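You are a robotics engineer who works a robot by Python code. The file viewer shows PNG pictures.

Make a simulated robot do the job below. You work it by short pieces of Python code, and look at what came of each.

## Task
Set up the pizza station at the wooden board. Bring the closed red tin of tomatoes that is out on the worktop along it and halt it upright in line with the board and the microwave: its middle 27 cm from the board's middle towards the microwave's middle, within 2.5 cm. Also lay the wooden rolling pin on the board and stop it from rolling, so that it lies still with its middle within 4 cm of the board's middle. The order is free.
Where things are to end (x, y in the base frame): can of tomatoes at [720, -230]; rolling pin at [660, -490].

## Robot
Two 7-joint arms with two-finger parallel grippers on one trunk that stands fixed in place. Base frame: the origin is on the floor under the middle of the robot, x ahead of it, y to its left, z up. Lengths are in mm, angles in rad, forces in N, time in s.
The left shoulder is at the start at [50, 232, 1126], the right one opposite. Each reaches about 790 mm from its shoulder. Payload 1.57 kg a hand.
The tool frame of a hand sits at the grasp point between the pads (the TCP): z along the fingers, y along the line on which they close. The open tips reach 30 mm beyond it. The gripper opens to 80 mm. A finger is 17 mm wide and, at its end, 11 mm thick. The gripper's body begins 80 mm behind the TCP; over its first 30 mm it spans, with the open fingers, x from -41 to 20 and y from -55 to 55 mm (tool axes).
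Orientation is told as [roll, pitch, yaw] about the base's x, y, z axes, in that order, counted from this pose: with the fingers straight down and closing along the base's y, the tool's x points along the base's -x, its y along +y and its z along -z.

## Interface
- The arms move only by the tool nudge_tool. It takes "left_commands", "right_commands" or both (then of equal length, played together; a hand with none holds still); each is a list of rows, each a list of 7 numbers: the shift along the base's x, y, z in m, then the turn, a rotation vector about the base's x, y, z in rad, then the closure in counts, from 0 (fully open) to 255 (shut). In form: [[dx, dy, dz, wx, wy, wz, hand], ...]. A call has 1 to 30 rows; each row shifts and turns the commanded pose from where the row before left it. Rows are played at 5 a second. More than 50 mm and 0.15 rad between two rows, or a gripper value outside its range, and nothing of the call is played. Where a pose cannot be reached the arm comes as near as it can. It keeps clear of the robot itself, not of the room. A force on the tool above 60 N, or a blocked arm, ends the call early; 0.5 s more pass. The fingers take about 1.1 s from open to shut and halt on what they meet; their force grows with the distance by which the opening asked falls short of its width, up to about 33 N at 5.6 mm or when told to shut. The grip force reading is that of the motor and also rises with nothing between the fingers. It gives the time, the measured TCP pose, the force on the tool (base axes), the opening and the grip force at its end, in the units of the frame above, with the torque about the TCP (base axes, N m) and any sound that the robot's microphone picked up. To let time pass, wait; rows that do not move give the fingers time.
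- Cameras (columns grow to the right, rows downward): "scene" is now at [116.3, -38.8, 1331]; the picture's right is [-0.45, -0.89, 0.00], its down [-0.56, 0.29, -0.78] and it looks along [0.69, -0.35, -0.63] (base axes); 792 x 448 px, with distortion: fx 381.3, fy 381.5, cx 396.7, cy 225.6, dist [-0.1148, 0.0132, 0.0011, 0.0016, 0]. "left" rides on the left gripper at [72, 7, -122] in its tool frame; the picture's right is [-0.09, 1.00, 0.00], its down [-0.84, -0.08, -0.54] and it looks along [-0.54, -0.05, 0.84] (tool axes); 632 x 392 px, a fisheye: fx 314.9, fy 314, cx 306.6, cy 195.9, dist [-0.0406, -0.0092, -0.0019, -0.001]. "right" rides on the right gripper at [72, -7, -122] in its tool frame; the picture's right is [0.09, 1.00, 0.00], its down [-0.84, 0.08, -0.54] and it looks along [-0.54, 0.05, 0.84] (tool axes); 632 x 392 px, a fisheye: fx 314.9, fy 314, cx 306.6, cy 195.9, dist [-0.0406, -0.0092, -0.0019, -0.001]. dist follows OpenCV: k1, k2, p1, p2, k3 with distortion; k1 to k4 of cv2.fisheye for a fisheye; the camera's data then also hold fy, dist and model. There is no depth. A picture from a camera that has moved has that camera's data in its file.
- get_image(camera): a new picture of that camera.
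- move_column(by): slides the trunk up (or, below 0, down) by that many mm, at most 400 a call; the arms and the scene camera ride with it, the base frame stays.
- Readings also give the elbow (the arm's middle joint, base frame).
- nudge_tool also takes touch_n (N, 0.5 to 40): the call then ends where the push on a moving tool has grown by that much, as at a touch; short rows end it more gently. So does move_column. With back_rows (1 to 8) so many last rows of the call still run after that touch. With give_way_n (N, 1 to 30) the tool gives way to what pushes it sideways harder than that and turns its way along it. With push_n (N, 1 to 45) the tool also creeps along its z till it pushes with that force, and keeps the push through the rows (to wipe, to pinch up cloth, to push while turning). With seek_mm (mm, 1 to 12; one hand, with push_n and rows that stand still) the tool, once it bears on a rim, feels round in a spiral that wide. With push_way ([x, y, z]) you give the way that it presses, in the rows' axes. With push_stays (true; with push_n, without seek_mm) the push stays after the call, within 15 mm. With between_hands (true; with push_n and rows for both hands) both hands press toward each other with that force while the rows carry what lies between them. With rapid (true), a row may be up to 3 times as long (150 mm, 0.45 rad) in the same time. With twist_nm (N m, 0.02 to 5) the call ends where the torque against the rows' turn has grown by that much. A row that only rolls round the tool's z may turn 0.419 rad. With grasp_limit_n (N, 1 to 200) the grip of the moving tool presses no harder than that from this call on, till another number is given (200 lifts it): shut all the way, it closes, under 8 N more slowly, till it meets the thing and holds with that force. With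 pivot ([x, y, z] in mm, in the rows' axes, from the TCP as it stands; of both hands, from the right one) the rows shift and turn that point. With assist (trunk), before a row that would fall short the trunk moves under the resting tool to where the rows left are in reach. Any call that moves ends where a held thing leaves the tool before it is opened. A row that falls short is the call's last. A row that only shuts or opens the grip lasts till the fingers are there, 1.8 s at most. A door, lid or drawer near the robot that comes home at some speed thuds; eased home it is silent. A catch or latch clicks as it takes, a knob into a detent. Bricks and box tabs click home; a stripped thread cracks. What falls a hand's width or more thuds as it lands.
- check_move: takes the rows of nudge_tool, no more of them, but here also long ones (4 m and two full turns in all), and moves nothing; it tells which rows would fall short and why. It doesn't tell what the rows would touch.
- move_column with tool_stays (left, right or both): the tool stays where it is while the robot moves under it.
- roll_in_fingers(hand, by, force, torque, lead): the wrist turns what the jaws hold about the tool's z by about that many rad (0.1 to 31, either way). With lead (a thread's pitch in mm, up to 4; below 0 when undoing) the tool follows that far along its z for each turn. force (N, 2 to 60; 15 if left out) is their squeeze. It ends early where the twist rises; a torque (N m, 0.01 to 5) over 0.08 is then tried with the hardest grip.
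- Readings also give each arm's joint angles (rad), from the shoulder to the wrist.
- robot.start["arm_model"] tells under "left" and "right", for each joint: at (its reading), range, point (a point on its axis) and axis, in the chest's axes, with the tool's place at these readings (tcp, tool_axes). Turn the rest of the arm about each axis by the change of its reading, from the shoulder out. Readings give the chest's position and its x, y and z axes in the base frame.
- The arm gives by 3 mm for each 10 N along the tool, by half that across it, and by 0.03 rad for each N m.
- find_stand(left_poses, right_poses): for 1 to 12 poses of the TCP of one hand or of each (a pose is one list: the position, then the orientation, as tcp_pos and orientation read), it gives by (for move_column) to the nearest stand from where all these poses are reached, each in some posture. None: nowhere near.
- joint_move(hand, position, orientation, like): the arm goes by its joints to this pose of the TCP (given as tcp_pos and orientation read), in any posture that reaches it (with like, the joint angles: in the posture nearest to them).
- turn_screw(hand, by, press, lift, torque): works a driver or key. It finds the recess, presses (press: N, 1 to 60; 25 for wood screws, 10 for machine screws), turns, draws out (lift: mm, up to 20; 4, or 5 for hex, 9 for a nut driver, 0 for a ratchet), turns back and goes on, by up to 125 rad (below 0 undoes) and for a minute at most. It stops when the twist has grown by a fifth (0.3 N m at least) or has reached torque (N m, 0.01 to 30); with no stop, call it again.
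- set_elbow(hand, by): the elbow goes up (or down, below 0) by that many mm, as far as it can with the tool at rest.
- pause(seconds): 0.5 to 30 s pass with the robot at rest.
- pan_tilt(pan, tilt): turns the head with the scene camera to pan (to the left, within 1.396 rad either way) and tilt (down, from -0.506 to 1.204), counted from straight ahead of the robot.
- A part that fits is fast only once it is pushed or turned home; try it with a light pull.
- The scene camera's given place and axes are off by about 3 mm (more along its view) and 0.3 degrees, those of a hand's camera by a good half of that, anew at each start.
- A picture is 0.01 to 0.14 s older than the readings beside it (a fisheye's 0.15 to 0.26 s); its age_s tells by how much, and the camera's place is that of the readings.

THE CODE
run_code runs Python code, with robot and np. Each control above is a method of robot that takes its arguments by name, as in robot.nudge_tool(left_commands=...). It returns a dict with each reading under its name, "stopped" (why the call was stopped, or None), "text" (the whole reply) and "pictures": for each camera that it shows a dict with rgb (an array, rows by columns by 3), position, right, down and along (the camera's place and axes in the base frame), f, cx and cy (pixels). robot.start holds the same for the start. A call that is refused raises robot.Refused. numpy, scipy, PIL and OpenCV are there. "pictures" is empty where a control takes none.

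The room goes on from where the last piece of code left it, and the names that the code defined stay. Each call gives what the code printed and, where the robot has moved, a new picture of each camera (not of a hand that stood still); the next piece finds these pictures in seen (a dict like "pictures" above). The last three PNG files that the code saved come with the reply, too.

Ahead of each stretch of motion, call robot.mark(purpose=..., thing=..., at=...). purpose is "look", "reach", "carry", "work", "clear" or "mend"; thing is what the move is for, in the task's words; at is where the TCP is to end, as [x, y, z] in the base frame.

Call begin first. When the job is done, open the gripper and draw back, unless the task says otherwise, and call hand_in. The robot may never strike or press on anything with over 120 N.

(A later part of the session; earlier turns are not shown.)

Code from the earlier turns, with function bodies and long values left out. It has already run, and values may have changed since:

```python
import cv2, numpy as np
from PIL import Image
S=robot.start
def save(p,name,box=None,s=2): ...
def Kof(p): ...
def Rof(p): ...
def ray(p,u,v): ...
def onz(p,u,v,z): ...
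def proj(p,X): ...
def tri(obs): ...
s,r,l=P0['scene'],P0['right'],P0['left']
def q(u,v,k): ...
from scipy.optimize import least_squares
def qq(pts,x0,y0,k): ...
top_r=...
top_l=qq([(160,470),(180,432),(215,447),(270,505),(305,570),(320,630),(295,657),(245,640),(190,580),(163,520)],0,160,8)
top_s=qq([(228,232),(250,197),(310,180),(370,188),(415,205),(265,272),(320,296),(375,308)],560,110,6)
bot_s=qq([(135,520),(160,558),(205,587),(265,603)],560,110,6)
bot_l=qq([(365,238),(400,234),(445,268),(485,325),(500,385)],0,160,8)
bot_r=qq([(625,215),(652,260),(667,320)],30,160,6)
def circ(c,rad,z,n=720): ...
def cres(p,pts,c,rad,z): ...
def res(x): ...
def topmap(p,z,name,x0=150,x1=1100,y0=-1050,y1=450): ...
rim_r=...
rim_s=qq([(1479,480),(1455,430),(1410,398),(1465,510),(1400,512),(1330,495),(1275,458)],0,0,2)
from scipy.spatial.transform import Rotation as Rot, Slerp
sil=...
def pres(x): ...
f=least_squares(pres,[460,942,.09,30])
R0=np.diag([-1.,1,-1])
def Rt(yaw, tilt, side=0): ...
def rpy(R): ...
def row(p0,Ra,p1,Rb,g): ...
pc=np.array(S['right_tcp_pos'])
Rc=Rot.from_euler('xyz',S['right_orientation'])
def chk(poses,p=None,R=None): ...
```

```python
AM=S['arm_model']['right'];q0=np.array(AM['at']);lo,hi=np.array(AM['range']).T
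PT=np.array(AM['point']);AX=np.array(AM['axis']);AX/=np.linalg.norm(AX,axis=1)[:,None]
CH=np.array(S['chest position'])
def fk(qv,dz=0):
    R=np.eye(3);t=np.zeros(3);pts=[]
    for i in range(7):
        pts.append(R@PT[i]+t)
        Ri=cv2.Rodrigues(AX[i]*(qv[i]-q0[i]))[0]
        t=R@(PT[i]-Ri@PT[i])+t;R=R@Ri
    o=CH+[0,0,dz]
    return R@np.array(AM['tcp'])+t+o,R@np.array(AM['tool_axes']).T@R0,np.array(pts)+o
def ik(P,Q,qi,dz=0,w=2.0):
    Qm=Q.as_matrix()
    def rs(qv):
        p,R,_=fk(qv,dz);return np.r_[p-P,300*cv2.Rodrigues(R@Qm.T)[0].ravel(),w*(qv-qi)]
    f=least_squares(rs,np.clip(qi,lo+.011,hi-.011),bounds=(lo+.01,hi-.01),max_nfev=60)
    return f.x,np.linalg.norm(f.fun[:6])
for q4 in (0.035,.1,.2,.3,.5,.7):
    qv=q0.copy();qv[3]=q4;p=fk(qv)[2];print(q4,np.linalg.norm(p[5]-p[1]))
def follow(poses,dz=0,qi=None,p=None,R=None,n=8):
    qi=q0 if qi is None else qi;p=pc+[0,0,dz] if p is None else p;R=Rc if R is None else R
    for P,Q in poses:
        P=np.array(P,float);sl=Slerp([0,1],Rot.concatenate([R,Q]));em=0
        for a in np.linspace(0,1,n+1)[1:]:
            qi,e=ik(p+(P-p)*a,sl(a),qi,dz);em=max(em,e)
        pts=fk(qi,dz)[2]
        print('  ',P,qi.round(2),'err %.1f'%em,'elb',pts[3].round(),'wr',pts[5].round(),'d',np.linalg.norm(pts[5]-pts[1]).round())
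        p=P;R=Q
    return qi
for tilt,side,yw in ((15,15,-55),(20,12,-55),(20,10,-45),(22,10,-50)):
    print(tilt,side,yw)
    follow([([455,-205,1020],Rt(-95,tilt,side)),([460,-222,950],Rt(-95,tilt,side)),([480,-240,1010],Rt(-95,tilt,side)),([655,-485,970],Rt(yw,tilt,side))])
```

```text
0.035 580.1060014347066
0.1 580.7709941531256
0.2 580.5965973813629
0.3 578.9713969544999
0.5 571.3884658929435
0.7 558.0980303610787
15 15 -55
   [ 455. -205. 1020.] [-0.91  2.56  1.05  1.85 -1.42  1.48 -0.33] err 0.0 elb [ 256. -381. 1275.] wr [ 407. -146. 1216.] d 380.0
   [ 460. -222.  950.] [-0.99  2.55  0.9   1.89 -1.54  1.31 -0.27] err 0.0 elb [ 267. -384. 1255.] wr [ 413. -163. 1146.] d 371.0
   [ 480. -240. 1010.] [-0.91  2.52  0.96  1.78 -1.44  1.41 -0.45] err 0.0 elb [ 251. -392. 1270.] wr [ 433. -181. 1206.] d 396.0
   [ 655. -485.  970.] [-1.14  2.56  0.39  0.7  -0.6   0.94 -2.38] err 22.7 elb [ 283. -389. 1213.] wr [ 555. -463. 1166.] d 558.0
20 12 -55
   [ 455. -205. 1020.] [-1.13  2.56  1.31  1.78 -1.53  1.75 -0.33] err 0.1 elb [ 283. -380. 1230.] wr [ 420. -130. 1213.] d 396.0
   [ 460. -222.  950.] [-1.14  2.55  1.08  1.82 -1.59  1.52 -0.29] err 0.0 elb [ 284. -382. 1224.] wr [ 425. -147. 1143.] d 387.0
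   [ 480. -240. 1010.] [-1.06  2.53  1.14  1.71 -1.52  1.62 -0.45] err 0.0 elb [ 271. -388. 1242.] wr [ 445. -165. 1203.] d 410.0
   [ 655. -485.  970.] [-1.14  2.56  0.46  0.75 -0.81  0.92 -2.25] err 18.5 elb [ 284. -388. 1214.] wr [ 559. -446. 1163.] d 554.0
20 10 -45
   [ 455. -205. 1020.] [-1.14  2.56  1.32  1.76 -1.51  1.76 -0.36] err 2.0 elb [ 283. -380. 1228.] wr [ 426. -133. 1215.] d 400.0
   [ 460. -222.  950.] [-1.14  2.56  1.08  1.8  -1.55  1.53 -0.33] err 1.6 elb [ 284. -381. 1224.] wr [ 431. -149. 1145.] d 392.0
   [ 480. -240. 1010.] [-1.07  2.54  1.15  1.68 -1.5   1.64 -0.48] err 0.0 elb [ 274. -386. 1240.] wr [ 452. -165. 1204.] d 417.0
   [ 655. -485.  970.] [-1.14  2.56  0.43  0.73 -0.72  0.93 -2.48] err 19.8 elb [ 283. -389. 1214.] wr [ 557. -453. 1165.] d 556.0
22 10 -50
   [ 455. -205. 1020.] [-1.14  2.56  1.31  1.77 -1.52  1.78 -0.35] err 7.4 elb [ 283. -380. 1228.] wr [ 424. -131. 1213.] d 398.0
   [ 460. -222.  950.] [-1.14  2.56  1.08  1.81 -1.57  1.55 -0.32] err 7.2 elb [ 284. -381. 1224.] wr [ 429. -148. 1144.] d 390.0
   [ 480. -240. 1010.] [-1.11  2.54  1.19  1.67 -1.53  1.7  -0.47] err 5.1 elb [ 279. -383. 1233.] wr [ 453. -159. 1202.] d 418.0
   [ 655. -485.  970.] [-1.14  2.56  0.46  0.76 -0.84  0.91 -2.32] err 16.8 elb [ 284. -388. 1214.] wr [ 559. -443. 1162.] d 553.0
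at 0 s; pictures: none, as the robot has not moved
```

```python
def zt(R): return R.apply([0,0,-1.])
PIN=np.array([459.5,-222,941.3])
for tilt in (30,):
    Rg=Rt(-95.1,tilt)
    G=PIN-zt(Rg)*10
    pre=G+[0,0,75]
    for qi in ([2.0,.6,-1.9,1.7,-1.5,1.7,-.4],[1.6,.6,-1.5,1.7,-1.5,1.7,-.4],[2.2,.3,-2.3,1.7,-1.2,1.7,-.4]):
        qp,e=ik(pre,Rg,np.array(qi));print(tilt,qp.round(2),e,fk(qp)[2][3].round())
        for a in np.linspace(0,1,6):
            p,R,pts=fk(q0+(qp-q0)*a);print('      ',p.round(),(R@[0,0,-1]).round(2),pts[3].round(),pts[5].round())
        Rp=Rt(-52,tilt)
        follow([(G.round(),Rg),(G.round()+[0,0,60],Rg),((np.array([660,-487,960])-zt(Rp)*10).round(),Rp),([600,-480,1050],Rp),([445,-615,1040],Rt(-70,40)),([465,-669,975],Rt(-70,40)),([470,-400,975],Rt(-45,40)),([480,-240,975],Rt(-10,40)),([722,-228,975],Rt(5,40))],qi=qp,p=pre,R=Rg)
```

```text
30 [ 2.01  0.44 -1.93  1.53 -1.42  1.9  -0.51] 0.009257672070908772 [ 300. -341. 1237.]
       [ 264. -393. 1143.] [ 0. -0. -1.] [  19. -498. 1252.] [ 264. -393. 1353.]
       [ 292. -406. 1078.] [-0.02  0.28 -0.96] [  43. -526. 1162.] [ 296. -464. 1279.]
       [ 341. -358. 1021.] [-0.13  0.4  -0.91] [ 115. -520. 1105.] [ 368. -442. 1212.]
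       [ 386. -282.  993.] [-0.25  0.28 -0.93] [ 205. -482. 1102.] [ 439. -342. 1188.]
       [ 420. -226.  991.] [-0.24 -0.05 -0.97] [ 276. -419. 1154.] [ 471. -215. 1194.]
       [ 460. -217. 1025.] [-0.04 -0.5  -0.87] [ 300. -341. 1237.] [ 469. -112. 1207.]
   [ 460. -217.  950.] [ 1.9   0.43 -2.02  1.57 -1.48  1.75 -0.44] err 0.0 elb [ 312. -338. 1208.] wr [ 469. -112. 1132.] d 438.0
   [ 460. -217. 1010.] [ 2.03  0.42 -2.    1.55 -1.39  1.83 -0.5 ] err 0.0 elb [ 300. -337. 1241.] wr [ 469. -112. 1192.] d 443.0
   [ 657. -483.  969.] [ 1.73  0.54 -2.02  0.53 -1.6   1.18 -2.19] err 0.0 elb [ 309. -368. 1161.] wr [ 592. -400. 1151.] d 570.0
   [ 600. -480. 1050.] [ 2.01  0.78 -2.04  1.03 -1.7   1.37 -2.02] err 0.0 elb [ 252. -428. 1213.] wr [ 535. -397. 1232.] d 525.0
   [ 445. -615. 1040.] [ 2.29  1.35 -2.19  1.56 -2.11  1.53 -1.77] err 0.0 elb [ 116. -517. 1171.] wr [ 399. -488. 1201.] d 440.0
   [ 465. -669.  975.] [ 2.09  1.3  -2.22  1.32 -2.09  1.24 -1.8 ] err 0.0 elb [ 136. -513. 1163.] wr [ 419. -542. 1136.] d 483.0
   [ 470. -400.  975.] [ 1.99  1.19 -2.03  2.05 -2.16  1.5  -1.46] err 0.0 elb [ 168. -499. 1170.] wr [ 375. -305. 1136.] d 334.0
   [ 480. -240.  975.] [ 1.92  0.98 -1.93  2.2  -2.16  1.3  -1.64] err 0.0 elb [ 219. -468. 1181.] wr [ 347. -217. 1136.] d 299.0
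   [ 722. -228.  975.] [ 1.68  0.45 -1.77  0.9  -1.69  0.86 -2.67] err 0.0 elb [ 321. -343. 1151.] wr [ 588. -240. 1136.] d 539.0
30 [ 1.91  0.46 -1.78  1.53 -1.51  2.   -0.5 ] 0.013891169330190078 [ 307. -347. 1213.]
       [ 264. -393. 1143.] [ 0. -0. -1.] [  19. -498. 1252.] [ 264. -393. 1353.]
       [ 290. -411. 1080.] [-0.02  0.25 -0.97] [  42. -526. 1164.] [ 295. -463. 1283.]
       [ 338. -372. 1022.] [-0.12  0.36 -0.93] [ 111. -521. 1105.] [ 364. -446. 1217.]
       [ 385. -302.  993.] [-0.24  0.25 -0.94] [ 199. -485. 1096.] [ 435. -354. 1190.]
       [ 422. -241.  991.] [-0.23 -0.07 -0.97] [ 273. -424. 1138.] [ 471. -227. 1195.]
       [ 460. -217. 1025.] [-0.04 -0.5  -0.87] [ 307. -347. 1213.] [ 469. -112. 1207.]
   [ 460. -217.  950.] [ 1.81  0.46 -1.89  1.57 -1.56  1.84 -0.43] err 0.0 elb [ 314. -346. 1186.] wr [ 469. -112. 1132.] d 438.0
   [ 460. -217. 1010.] [ 1.94  0.45 -1.88  1.55 -1.47  1.92 -0.49] err 0.0 elb [ 305. -345. 1220.] wr [ 469. -112. 1192.] d 443.0
   [ 657. -483.  969.] [ 1.71  0.55 -1.92  0.53 -1.7   1.21 -2.19] err 0.0 elb [ 308. -370. 1155.] wr [ 592. -400. 1151.] d 570.0
   [ 600. -480. 1050.] [ 1.97  0.8  -1.94  1.03 -1.76  1.41 -2.03] err 0.0 elb [ 253. -431. 1205.] wr [ 535. -397. 1232.] d 525.0
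   [ 445. -615. 1040.] [ 2.22  1.36 -2.1   1.56 -2.13  1.55 -1.78] err 0.0 elb [ 117. -517. 1166.] wr [ 399. -488. 1201.] d 440.0
   [ 465. -669.  975.] [ 2.04  1.31 -2.15  1.32 -2.1   1.26 -1.81] err 0.0 elb [ 136. -513. 1158.] wr [ 419. -542. 1136.] d 483.0
   [ 470. -400.  975.] [ 1.94  1.19 -1.97  2.05 -2.17  1.52 -1.47] err 0.0 elb [ 168. -500. 1165.] wr [ 375. -305. 1136.] d 334.0
   [ 480. -240.  975.] [ 1.88  0.99 -1.89  2.2  -2.17  1.32 -1.65] err 0.0 elb [ 219. -469. 1175.] wr [ 347. -217. 1136.] d 299.0
   [ 722. -228.  975.] [ 1.66  0.45 -1.74  0.9  -1.72  0.87 -2.67] err 0.0 elb [ 321. -343. 1148.] wr [ 588. -240. 1136.] d 539.0
30 [ 2.22  0.33 -2.24  1.53 -1.2   1.68 -0.57] 0.006565214077004014 [ 283. -313. 1287.]
       [ 264. -393. 1143.] [ 0. -0. -1.] [  19. -498. 1252.] [ 264. -393. 1353.]
       [ 298. -391. 1073.] [-0.02  0.35 -0.94] [  46. -527. 1156.] [ 301. -465. 1269.]
       [ 349. -321. 1020.] [-0.15  0.49 -0.86] [ 129. -516. 1103.] [ 382. -425. 1200.]
       [ 386. -231.  994.] [-0.3   0.36 -0.89] [ 224. -470. 1117.] [ 448. -306. 1180.]
       [ 413. -186.  985.] [-0.27 -0.02 -0.96] [ 284. -399. 1190.] [ 469. -181. 1188.]
       [ 460. -217. 1025.] [-0.04 -0.5  -0.87] [ 283. -313. 1287.] [ 469. -112. 1207.]
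   [ 460. -217.  950.] [ 2.08  0.32 -2.28  1.57 -1.29  1.56 -0.48] err 0.0 elb [ 303. -311. 1253.] wr [ 469. -112. 1132.] d 438.0
   [ 460. -217. 1010.] [ 2.19  0.33 -2.25  1.55 -1.21  1.66 -0.55] err 0.0 elb [ 287. -313. 1281.] wr [ 469. -112. 1192.] d 443.0
   [ 657. -483.  969.] [ 1.78  0.51 -2.24  0.53 -1.41  1.13 -2.19] err 0.1 elb [ 310. -363. 1170.] wr [ 592. -400. 1151.] d 570.0
   [ 600. -480. 1050.] [ 2.12  0.74 -2.27  1.03 -1.54  1.28 -2.02] err 0.0 elb [ 251. -419. 1234.] wr [ 535. -397. 1232.] d 525.0
   [ 445. -615. 1040.] [ 2.48  1.31 -2.43  1.56 -2.05  1.48 -1.74] err 0.0 elb [ 115. -514. 1187.] wr [ 399. -488. 1201.] d 440.0
   [ 465. -669.  975.] [ 2.24  1.26 -2.44  1.32 -2.02  1.19 -1.77] err 0.0 elb [ 138. -509. 1178.] wr [ 419. -542. 1136.] d 483.0
   [ 470. -400.  975.] [ 2.09  1.16 -2.15  2.05 -2.14  1.46 -1.43] err 0.0 elb [ 168. -497. 1183.] wr [ 375. -305. 1136.] d 334.0
   [ 480. -240.  975.] [ 2.01  0.96 -2.04  2.2  -2.15  1.25 -1.6 ] err 0.0 elb [ 218. -464. 1196.] wr [ 347. -217. 1136.] d 299.0
   [ 722. -228.  975.] [ 1.71  0.44 -1.85  0.9  -1.64  0.83 -2.67] err 0.0 elb [ 321. -341. 1158.] wr [ 588. -240. 1136.] d 539.0
at 0 s; pictures: none, as the robot has not moved
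```

```python
Rg=Rt(-95.2,30);G=PIN-zt(Rg)*10
Rpre=Rt(-95.2,22);pre=G+[0,0,125]
qp,e=ik(pre,Rpre,np.array([2.05,.5,-1.9,1.55,-1.4,1.85,-.6]));print(qp.round(2),e)
for a in np.linspace(0,1,11):
    p,R,pts=fk(q0+(qp-q0)*a)
    tips=np.array([p+R@[sx,sy,-30] for sx in(-9,9) for sy in(-51,51)])
    print(p.round(),'tip z',tips[:,2].min().round(),'elb',pts[3].round(),'wr',pts[5].round())
```

```text
[ 2.1   0.5  -1.87  1.49 -1.32  1.91 -0.59] 0.0010841374250359602
[ 264. -393. 1143.] tip z 1113.0 elb [  19. -498. 1252.] wr [ 264. -393. 1353.]
[ 274. -407. 1117.] tip z 1079.0 elb [  22. -516. 1207.] wr [ 271. -440. 1324.]
[ 292. -406. 1088.] tip z 1045.0 elb [  40. -525. 1165.] wr [ 290. -466. 1290.]
[ 315. -390. 1063.] tip z 1018.0 elb [  70. -527. 1132.] wr [ 321. -470. 1257.]
[ 342. -363. 1044.] tip z 1001.0 elb [ 110. -521. 1111.] wr [ 359. -452. 1233.]
[ 368. -328. 1032.] tip z 993.0 elb [ 154. -508. 1105.] wr [ 398. -415. 1220.]
[ 390. -291. 1027.] tip z 995.0 elb [ 197. -488. 1113.] wr [ 431. -363. 1220.]
[ 409. -257. 1028.] tip z 992.0 elb [ 235. -461. 1135.] wr [ 455. -304. 1228.]
[ 426. -232. 1035.] tip z 996.0 elb [ 264. -430. 1169.] wr [ 467. -243. 1240.]
[ 443. -218. 1049.] tip z 1011.0 elb [ 280. -395. 1211.] wr [ 470. -186. 1255.]
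[ 460. -217. 1075.] tip z 1044.0 elb [ 283. -357. 1257.] wr [ 467. -139. 1270.]
at 0 s; pictures: none, as the robot has not moved
```

```python
topmap(r,914,'m.png',-150,700,-1000,-100);topmap(l,914,'m2.png',-150,700,-1000,-100)
pre=G+[0,0,150];Rpre=Rt(-95.2,20)
qp,e=ik(pre,Rpre,np.array([2.15,.5,-1.9,1.55,-1.3,1.85,-.6]));print(qp.round(2),e)
for a in np.linspace(0,1,11):
    p,R,pts=fk(q0+(qp-q0)*a)
    tips=np.array([p+R@[sx,sy,-30] for sx in(-9,9) for sy in(-51,51)])
    print(p.round(),'tip z',tips[:,2].min().round(),'elb',pts[3].round(),'wr',pts[5].round())
```

```text
[ 2.17  0.49 -1.89  1.45 -1.26  1.91 -0.63] 0.002499125845661023
[ 264. -393. 1143.] tip z 1113.0 elb [  19. -498. 1252.] wr [ 264. -393. 1353.]
[ 274. -407. 1118.] tip z 1080.0 elb [  22. -516. 1206.] wr [ 270. -441. 1326.]
[ 292. -405. 1092.] tip z 1048.0 elb [  40. -526. 1165.] wr [ 289. -469. 1292.]
[ 316. -389. 1068.] tip z 1023.0 elb [  71. -527. 1132.] wr [ 320. -474. 1261.]
[ 343. -361. 1052.] tip z 1007.0 elb [ 111. -521. 1112.] wr [ 359. -456. 1238.]
[ 370. -326. 1042.] tip z 1003.0 elb [ 155. -508. 1108.] wr [ 399. -419. 1228.]
[ 393. -289. 1040.] tip z 1007.0 elb [ 198. -487. 1119.] wr [ 432. -368. 1231.]
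[ 412. -255. 1044.] tip z 1009.0 elb [ 236. -461. 1144.] wr [ 456. -308. 1242.]
[ 428. -230. 1054.] tip z 1015.0 elb [ 262. -429. 1181.] wr [ 468. -247. 1259.]
[ 444. -217. 1071.] tip z 1033.0 elb [ 276. -394. 1225.] wr [ 471. -192. 1278.]
[ 460. -217. 1100.] tip z 1069.0 elb [ 274. -355. 1272.] wr [ 467. -146. 1297.]
at 0 s; pictures: m.png, m2.png
```

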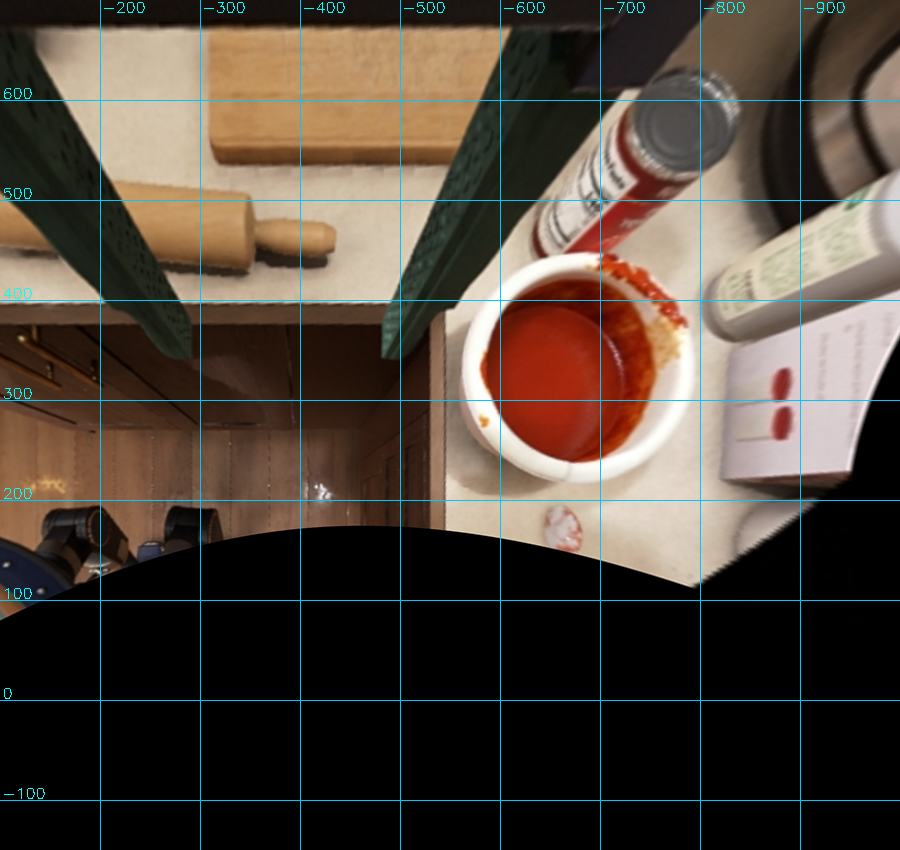

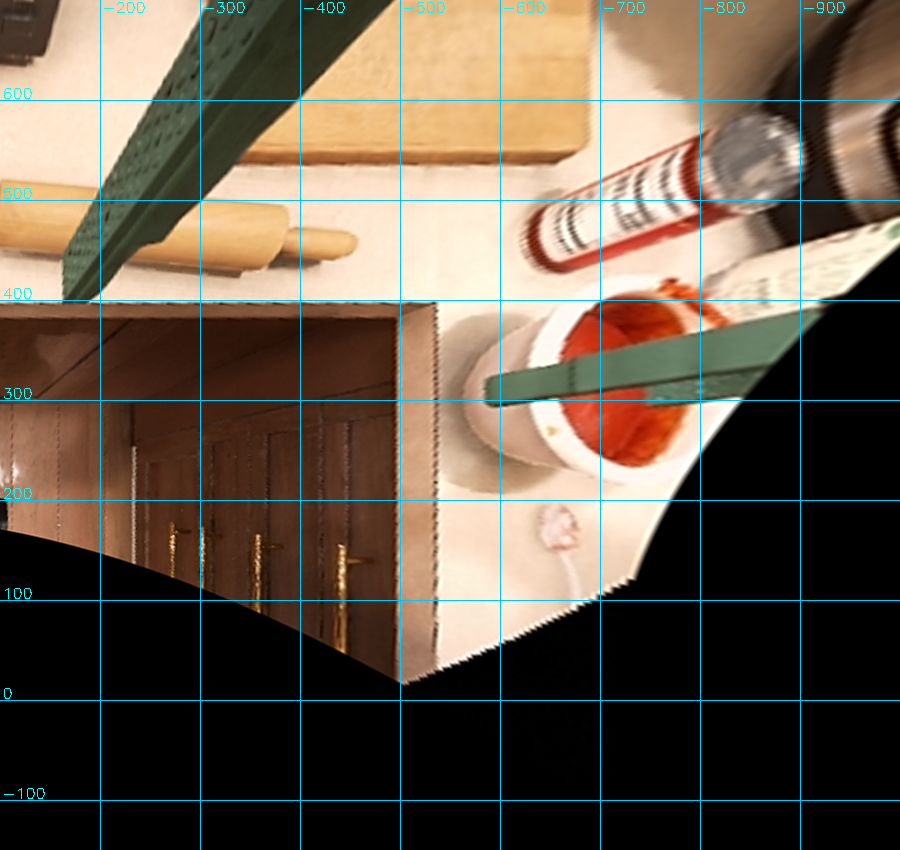

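```python
robot.mark(purpose='reach',thing='wooden rolling pin',at=G.round().tolist())
o=robot.joint_move(hand='right',position=pre.tolist(),orientation=rpy(Rpre).tolist(),like=qp.tolist())
print(o['text']);print(rpy(Rpre))
r1=robot.get_image(camera='right')['pictures']['right'];s1=robot.get_image(camera='scene')['pictures']['scene']
save(r1,'r.png',s=2.5);save(s1,'s.png')
```

```text
time_s: 4.3
left_tcp_pos: [283.7, -30.9, 1243.9]
left_orientation: [-0.002, -0.001, -0.001]
left_force: [0.4, 0.1, -1.0]
left_wrist_torque: [0.01, 0.02, -0.01]
left_finger_gap: 80.0
left_grip_force: 0.2
left_joint angles: [2.272, 0.028, -1.22, 1.33, -0.904, 2.011, -1.557]
left_elbow: [271.9, 219.9, 1323.1]
right_tcp_pos: [460.1, -217.8, 1100.2]
right_orientation: [-0.003, -0.348, -1.662]
right_force: [-0.8, 0.8, 0.2]
right_wrist_torque: [0.02, -0.02, -0.01]
right_finger_gap: 80.1
right_grip_force: 0.1
right_joint angles: [2.143, 0.503, -1.847, 1.456, -1.279, 1.937, -0.623]
right_elbow: [279.5, -359.6, 1268.1]
trunk travel left (down, up): [-295.0, 148.0]
chest position: [-1.4, -0.9, 1126.4]
chest axes: [[1.0, 0.0, -0.0001], [0.0, 1.0, 0.0], [0.0001, 0.0, 1.0]]
head pan, tilt: [-0.469, 0.682]
[ 0.         -0.34906585 -1.66155345]
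at 4 s; pictures: scene, right, r.png, s.png
```

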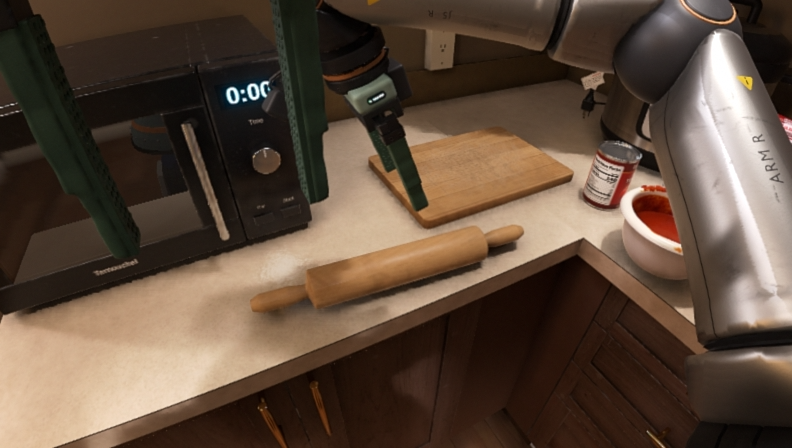

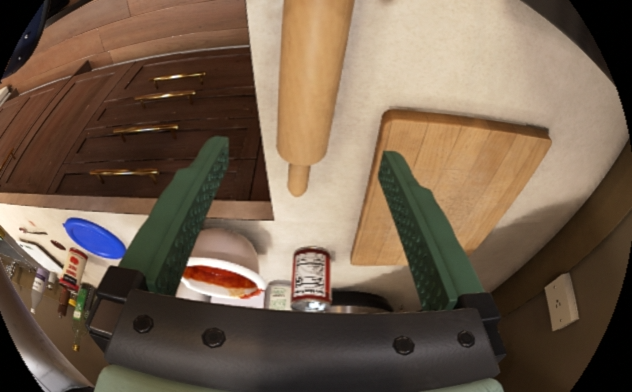

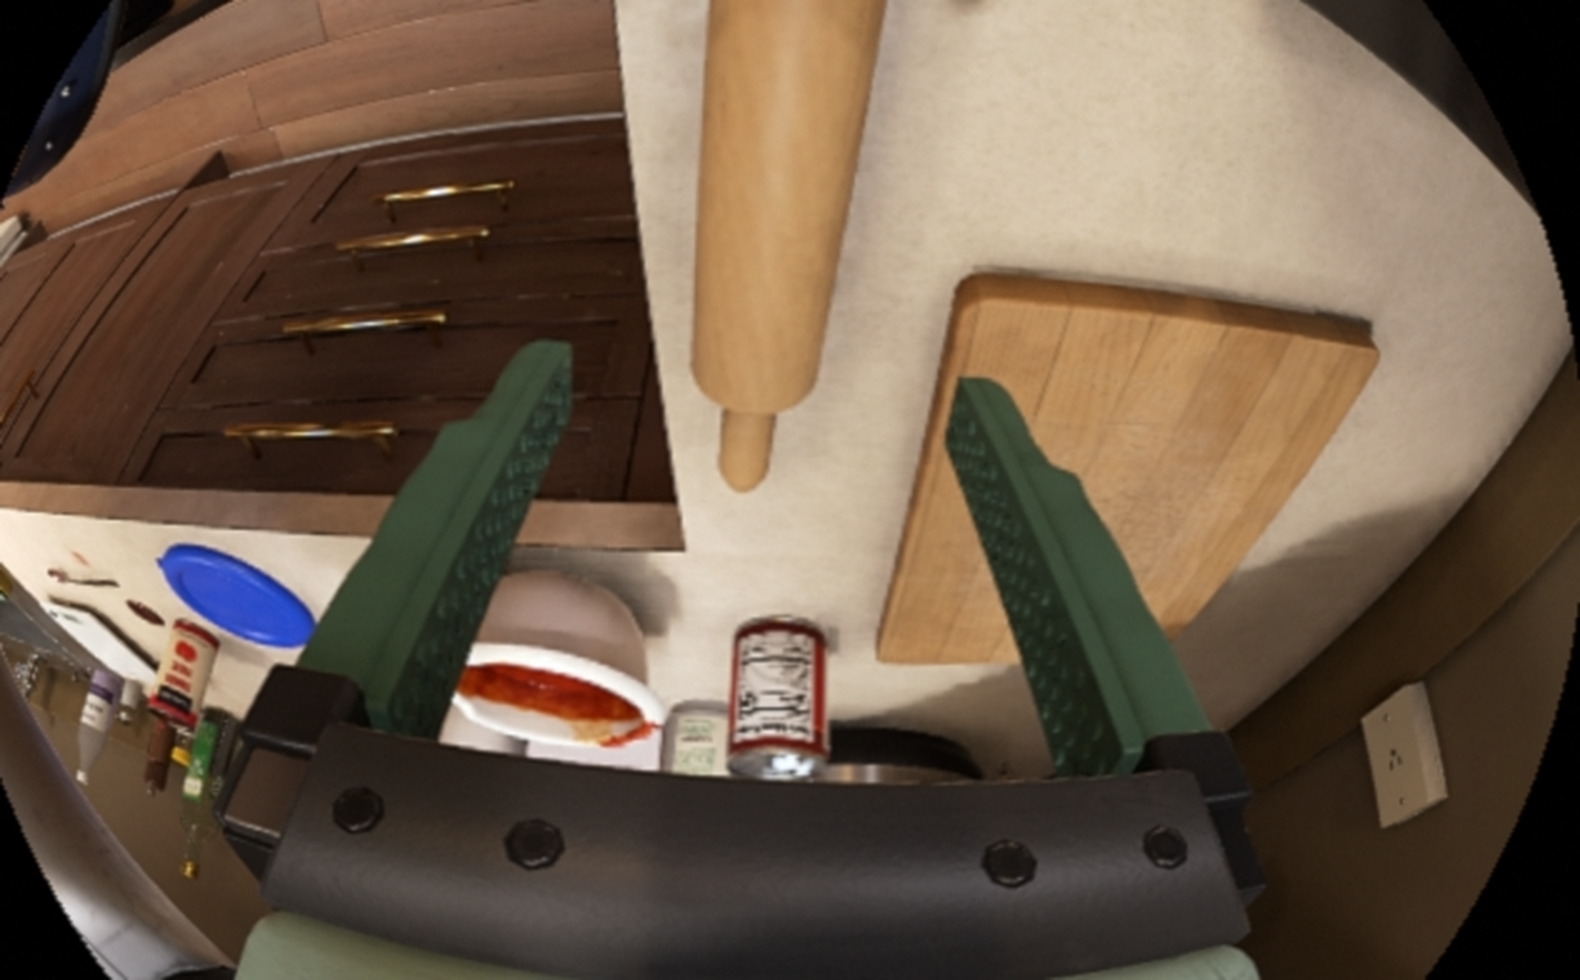

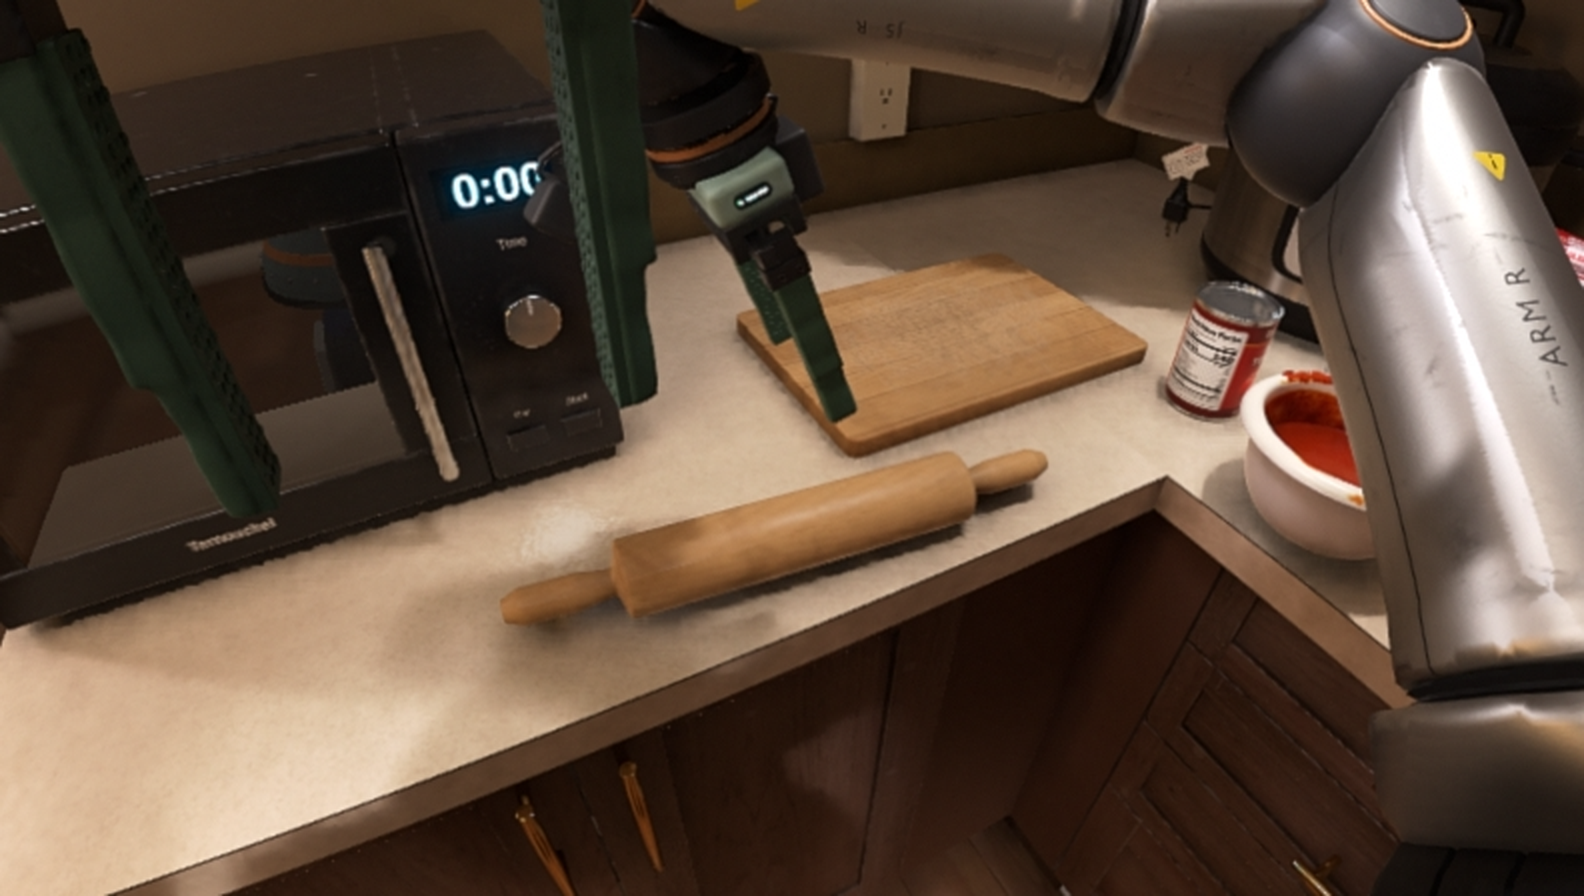

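```python
sil.append((r1,qq([(709,10),(703,100),(698,200),(694,300),(692,365),(885,10),(869,100),(850,200),(832,300),(817,378)],0,0,2.5)))
f=least_squares(pres,[460,942,.09,30]);print(f.x,np.round(f.fun,1));pinfit=f.x
print('inner corner',tri([(s,*q(1167,476,2)),(l,*q(180,431,2.5)),(r1,*q(686,551,2.5))]))
print('pin R',tri([(s,*q(1046,462,2)),(r,*q(660,546,2.5)),(l,*q(265,479,2.5)),(r1,*q(743,485,2.5))]))
print('NL',tri([(s,*q(853,441,2)),(r,*q(853,675,2.5)),(r1,*q(972,304,2.5))]))
print('NR',tri([(s,*q(1146,344,2)),(l,*q(156,579,2.5)),(r1,*q(882,661,2.5))]))
print('FL',tri([(s,*q(738,315,2)),(r1,*q(1378,352,2.5))]))
print('FR',onz(s,*q(999,252,2),932))
print('other red',onz(r1,*q(197,632,2.5),914))
save(r1,'r.png',(20,220,130,330),9);save(s1,'s.png',(570,130,660,220),10);save(r1,'l.png',(275,235,350,320),10)
```

```text
[4.60811532e+02 9.40170114e+02 9.15168880e-02 2.73450265e+01] [ 1.9  2.2  2.8  2.5 -1.8 -2.4 -3.1 -2.1  1.9  1.  -0.2  0.4 -1.7 -1.8
 -0.7  2.1  2.   2.4  1.4 -2.3 -1.8 -2.  -2.3 -0.7 -0.5 -0.4 -0.3 -0.3
  0.9  0.9  0.6  0.7  0.6]
inner corner (array([ 399.7, -540.3,  911.9]), [1.7, 2.4, 0.7])
pin R (array([ 441.4, -432.5,  938.9]), [0.5, 0.5, 1.7, 1.1])
NL (array([ 542.3, -313.9,  929.5]), [3.1, 2.9, 1.2])
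NR (array([ 540.8, -658. ,  933.4]), [3.2, 4.1, 1.2])
FL (array([ 768.1, -304.4,  942.7]), [0.5, 0.5])
FR [ 790.11542703 -668.83239838  932.        ]
other red [-210.04898986 -768.62055265  914.        ]
at 4 s; pictures: r.png, s.png, l.png
```

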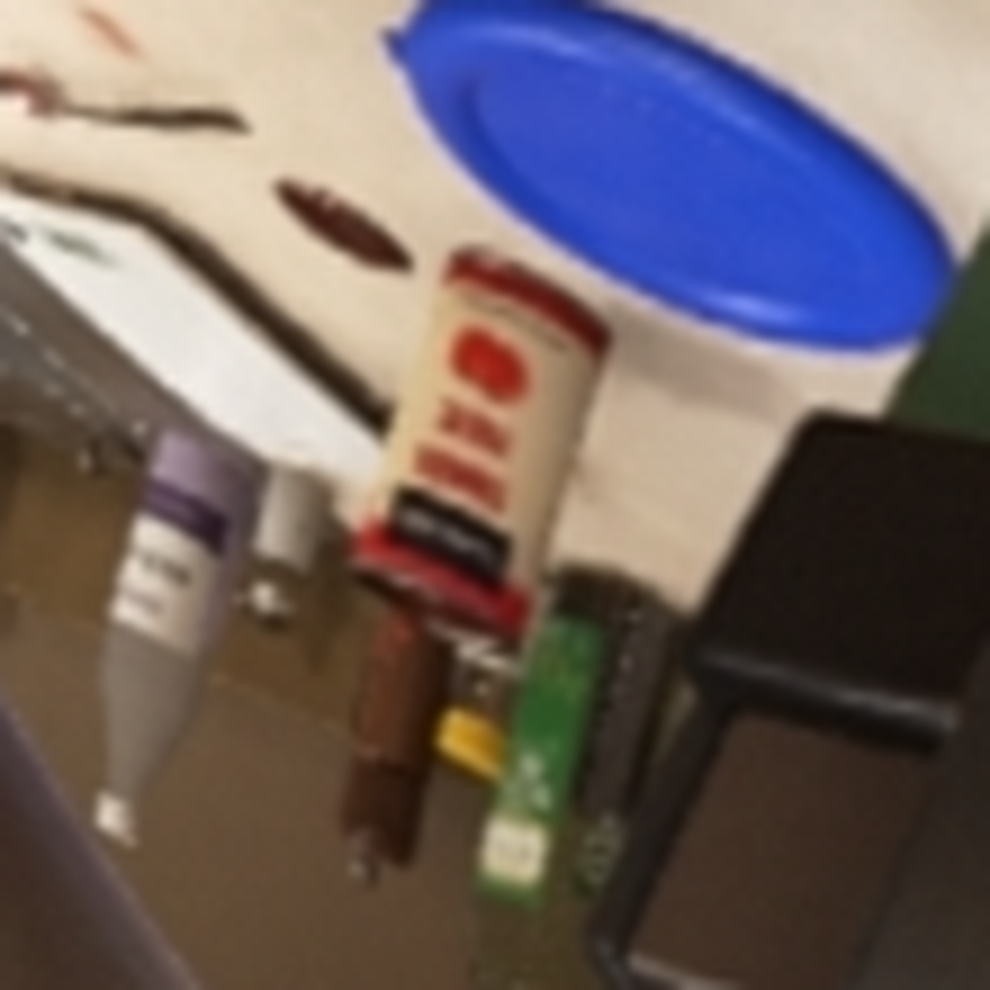

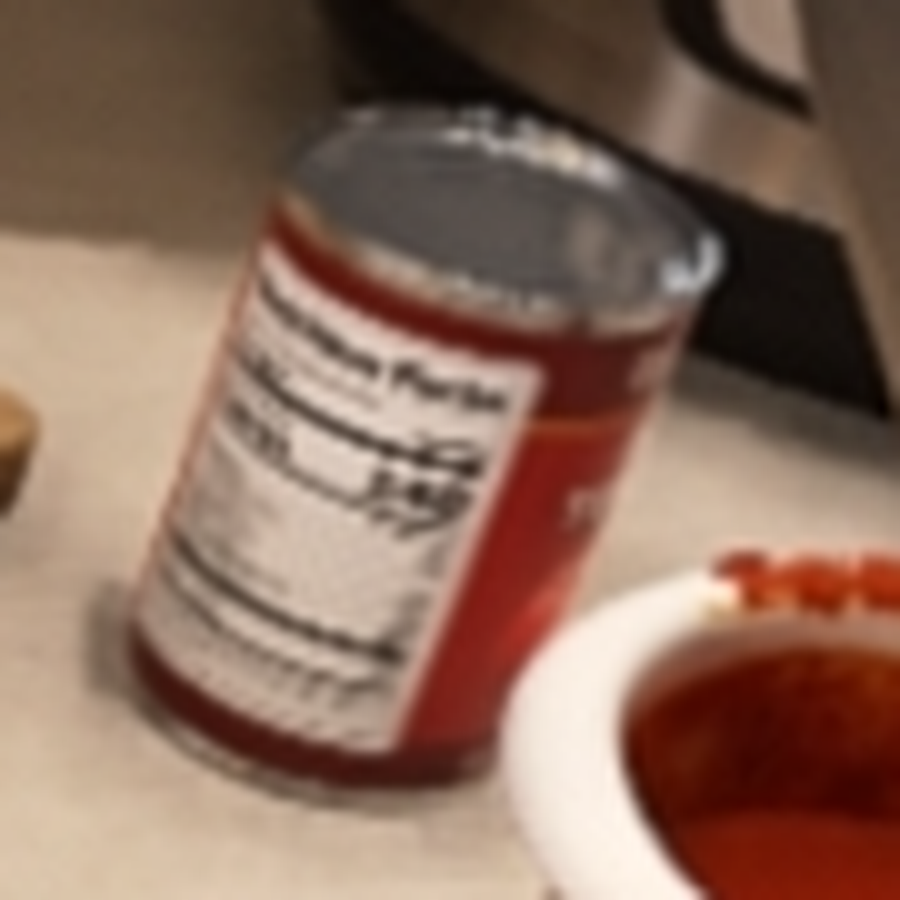

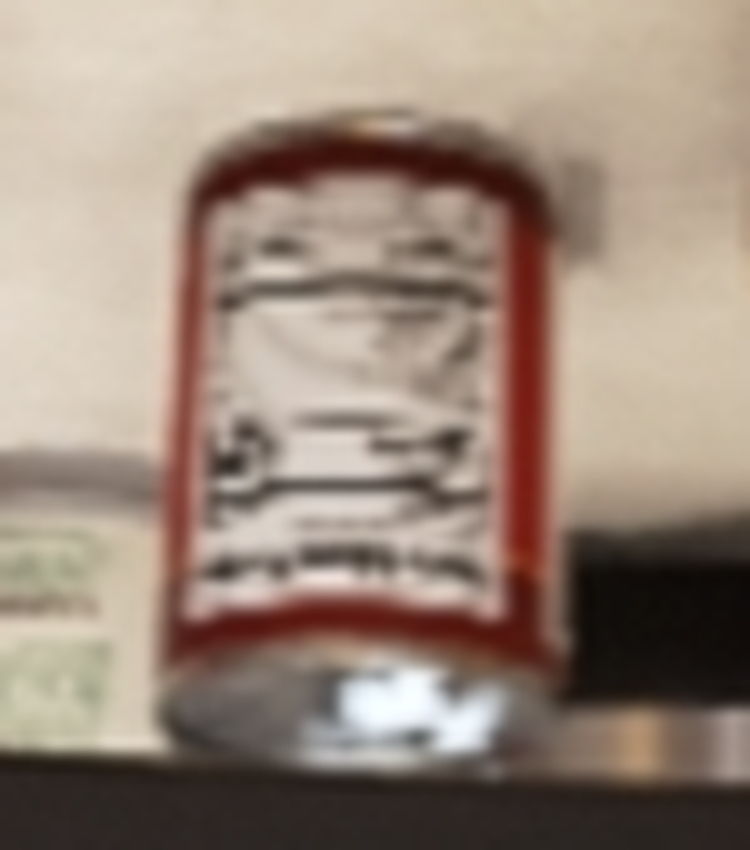

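```python
from scipy.interpolate import PchipInterpolator
def show(o):
    print(o['stopped'],{k[6:]:o[k] for k in o if k.startswith('right_')},o['chest position'],o['time_s'])
    for ln in o['text'].split('\n'):
        if not ln.startswith(('left_','right_','chest','head','trunk','time')): print(ln)
def cur(o): return np.array(o['right_tcp_pos'],float),Rot.from_euler('xyz',o['right_orientation'])
def ease(n): 
    t=np.linspace(0,1,n+1); return (1-np.cos(np.pi*t))/2
def path(p0,Ra,wps,n,g):
    # wps: list of (pos,Rot); smooth curve through them, eased in and out
    Ps=np.array([p0]+[w[0] for w in wps],float);Rs=Rot.concatenate([Ra]+[w[1] for w in wps])
    d=np.r_[0,np.cumsum([max(np.linalg.norm(Ps[i+1]-Ps[i]),200*(Rs[i+1]*Rs[i].inv()).magnitude(),1e-3) for i in range(len(wps))])];d/=d[-1]
    a=np.clip(ease(n),0,1);P=PchipInterpolator(d,Ps)(a);Q=Slerp(d,Rs)(a)
    gs=g if np.ndim(g) else [g]*n
    return [[float(v) for v in row(P[i],Q[i],P[i+1],Q[i+1],gs[i])] for i in range(n)]
PIN=np.array([460.6,-222,940.2]);G=PIN-zt(Rg)*10
rows=path(pre,Rpre,[(G+[0,0,55],Rg),(G,Rg)],9,0)
print(robot.check_move(right_commands=rows)['text'])
o=robot.nudge_tool(right_commands=rows);show(o)
if not o['stopped'] and np.linalg.norm(o['right_force'])<5 and np.linalg.norm(cur(o)[0]-G)<4:
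    o=robot.nudge_tool(right_commands=[[0,0,0,0,0,0,255]]);show(o)
```

```text
every row is in reach
None {'tcp_pos': [460.6, -217.2, 949.5], 'orientation': [0.001, -0.524, -1.665], 'force': [0.0, -0.1, -0.6], 'wrist_torque': [-0.02, -0.01, 0.01], 'finger_gap': 80.1, 'grip_force': 0.1, 'joint angles': [1.979, 0.391, -2.133, 1.576, -1.403, 1.669, -0.445], 'elbow': [309.6, -329.3, 1228.7]} [-1.5, -0.9, 1125.9] 6.6
right joints allow a turn about the tool's z of: [3.491, -2.443]
None {'tcp_pos': [460.8, -217.1, 949.4], 'orientation': [0.001, -0.524, -1.665], 'force': [-0.1, 0.1, -0.4], 'mean force': [0.27, -0.04, 0.11], 'wrist_torque': [-0.03, 0.04, -0.01], 'finger_gap': 54.8, 'grip_force': 33.0, 'joint angles': [1.977, 0.391, -2.133, 1.574, -1.403, 1.669, -0.447], 'elbow': [311.9, -328.9, 1225.9]} [-1.5, -0.9, 1125.9] 7.7
right joints allow a turn about the tool's z of: [3.491, -2.443]
at 8 s; pictures: scene, right
```

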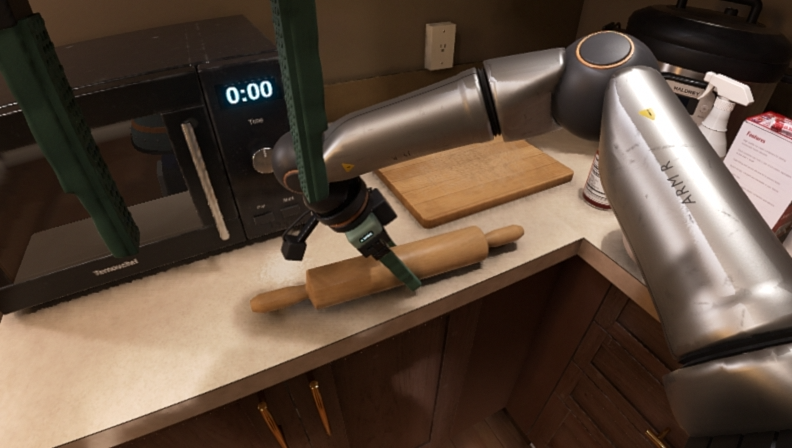

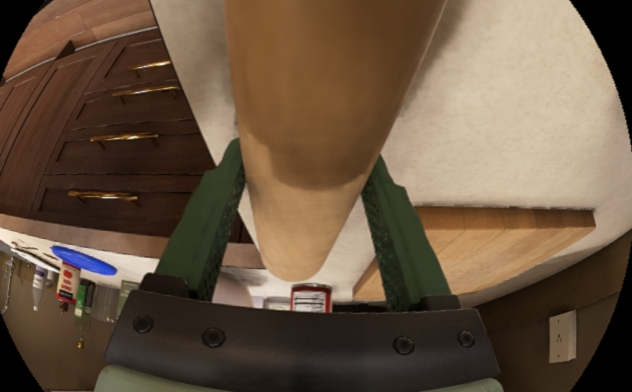

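```python
Rp=Rt(-55,30);PL=np.array([660,-488,960.2])-zt(Rp)*10
over=PL+[0,0,14]
rows=path(G,Rg,[(G+[2,-3,35],Rg),(G+[35,-45,68],Rt(-90,30)),(PL+[-40,45,45],Rt(-60,30)),(over,Rp)],18,255)
c=robot.check_move(right_commands=rows+[[0,0,-.02,0,0,0,255]])['text'];print(c)
if 'every row' in c:
    robot.mark(purpose='carry',thing='wooden rolling pin',at=PL.round().tolist())
    o=robot.nudge_tool(right_commands=rows);show(o)
```

```text
every row is in reach
None {'tcp_pos': [658.0, -484.0, 983.4], 'orientation': [-0.001, -0.52, -0.963], 'force': [-0.2, -0.5, -5.4], 'wrist_torque': [0.04, 0.03, 0.01], 'finger_gap': 54.8, 'grip_force': 32.6, 'joint angles': [1.751, 0.499, -2.042, 0.463, -1.58, 1.229, -2.175], 'elbow': [317.6, -354.4, 1166.2]} [-1.0, -1.2, 1125.9] 12.1
right joints allow a turn about the tool's z of: [5.061, -0.698]
at 12 s; pictures: scene, right
```

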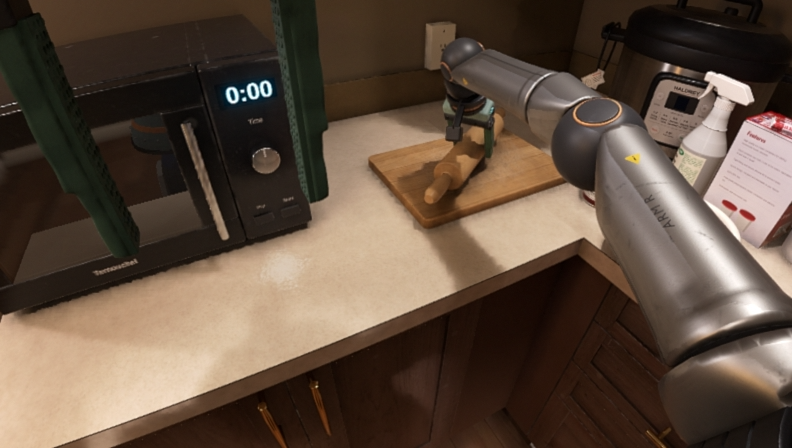

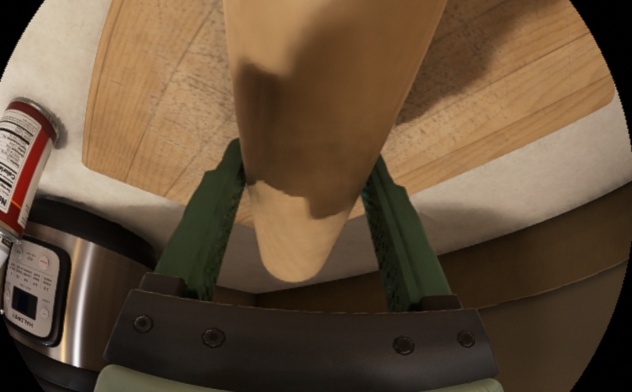

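```python
r2=seen['right']
rows=[[0,0,-d/1000,0,0,0,255] for d in [3,3,2,2]+[1]*10]
o=robot.nudge_tool(right_commands=rows,touch_n=3.5);show(o)
```

```text
stopped in row 10 (right hand): the force on the tool changed by as much as was asked; the commanded pose now lies on the row's line, as far along as the tool got {'tcp_pos': [656.3, -484.2, 970.5], 'orientation': [-0.001, -0.523, -0.957], 'force': [0.1, 0.0, -4.0], 'wrist_torque': [-0.04, -0.02, 0.03], 'finger_gap': 54.8, 'grip_force': 33.0, 'joint angles': [1.738, 0.517, -2.047, 0.503, -1.59, 1.203, -2.15], 'elbow': [312.8, -363.3, 1159.7]} [-1.1, -1.2, 1125.9] 14.6
right joints allow a turn about the tool's z of: [5.061, -0.873]
stopped in row 10 (right hand): the force on the tool changed by as much as was asked; the commanded pose now lies on the row's line, as far along as the tool got
at 15 s; pictures: scene, right
```

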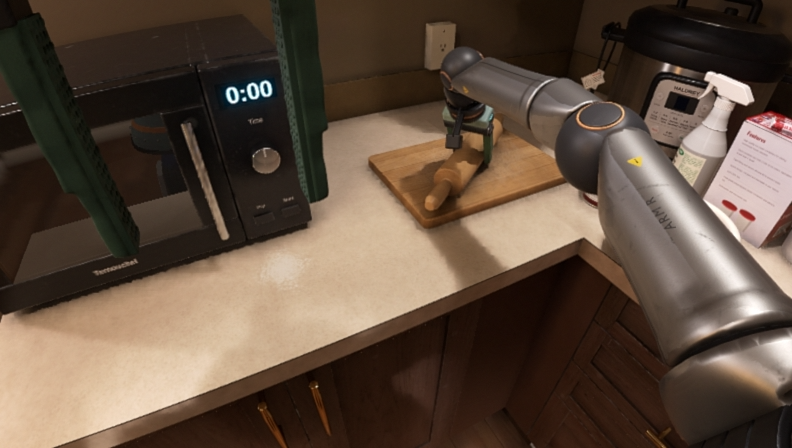

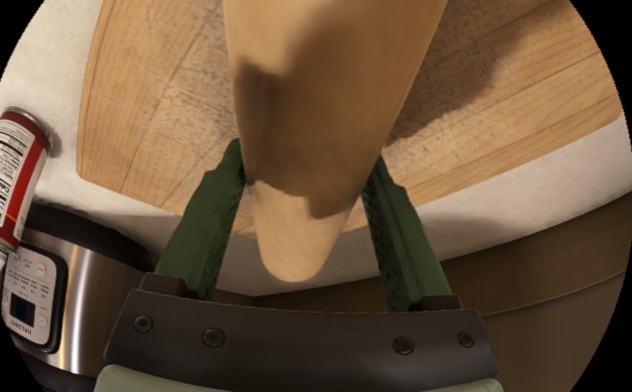

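```python
Z=lambda g:[0,0,0,0,0,0,g]
o=robot.nudge_tool(right_commands=[[0,0,-.0012,0,0,0,255],Z(255),Z(255),Z(255)]);show(o)
if o['right_mean force'][2]>-2.5:
    robot.mark(purpose='work',thing='wooden rolling pin',at=o['right_tcp_pos'])
    o=robot.nudge_tool(right_commands=[Z(96),Z(86),Z(76),Z(76),Z(64),Z(64),Z(64),Z(64)]);show(o)
ra=robot.get_image(camera='right')['pictures']['right'];save(ra,'r.png',s=2)
```

```text
None {'tcp_pos': [656.3, -484.5, 970.3], 'orientation': [0.0, -0.523, -0.958], 'force': [-1.3, -0.6, -1.8], 'mean force': [-0.88, 0.13, -1.77], 'wrist_torque': [-0.03, -0.01, 0.01], 'finger_gap': 54.8, 'grip_force': 33.1, 'joint angles': [1.735, 0.513, -2.046, 0.496, -1.59, 1.201, -2.152], 'elbow': [312.2, -360.0, 1158.5]} [-1.5, -1.0, 1125.9] 15.4
right joints allow a turn about the tool's z of: [5.061, -0.873]
None {'tcp_pos': [657.3, -484.5, 969.4], 'orientation': [0.003, -0.527, -0.961], 'force': [0.0, -0.3, -0.1], 'mean force': [0.01, 0.11, -0.92], 'wrist_torque': [0.01, 0.02, 0.01], 'finger_gap': 59.9, 'grip_force': 0.2, 'joint angles': [1.731, 0.511, -2.046, 0.49, -1.59, 1.197, -2.152], 'elbow': [315.8, -361.4, 1159.2]} [-1.4, -0.9, 1125.9] 18.8
right joints allow a turn about the tool's z of: [5.061, -0.873]
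at 19 s; pictures: scene, right, r.png
```

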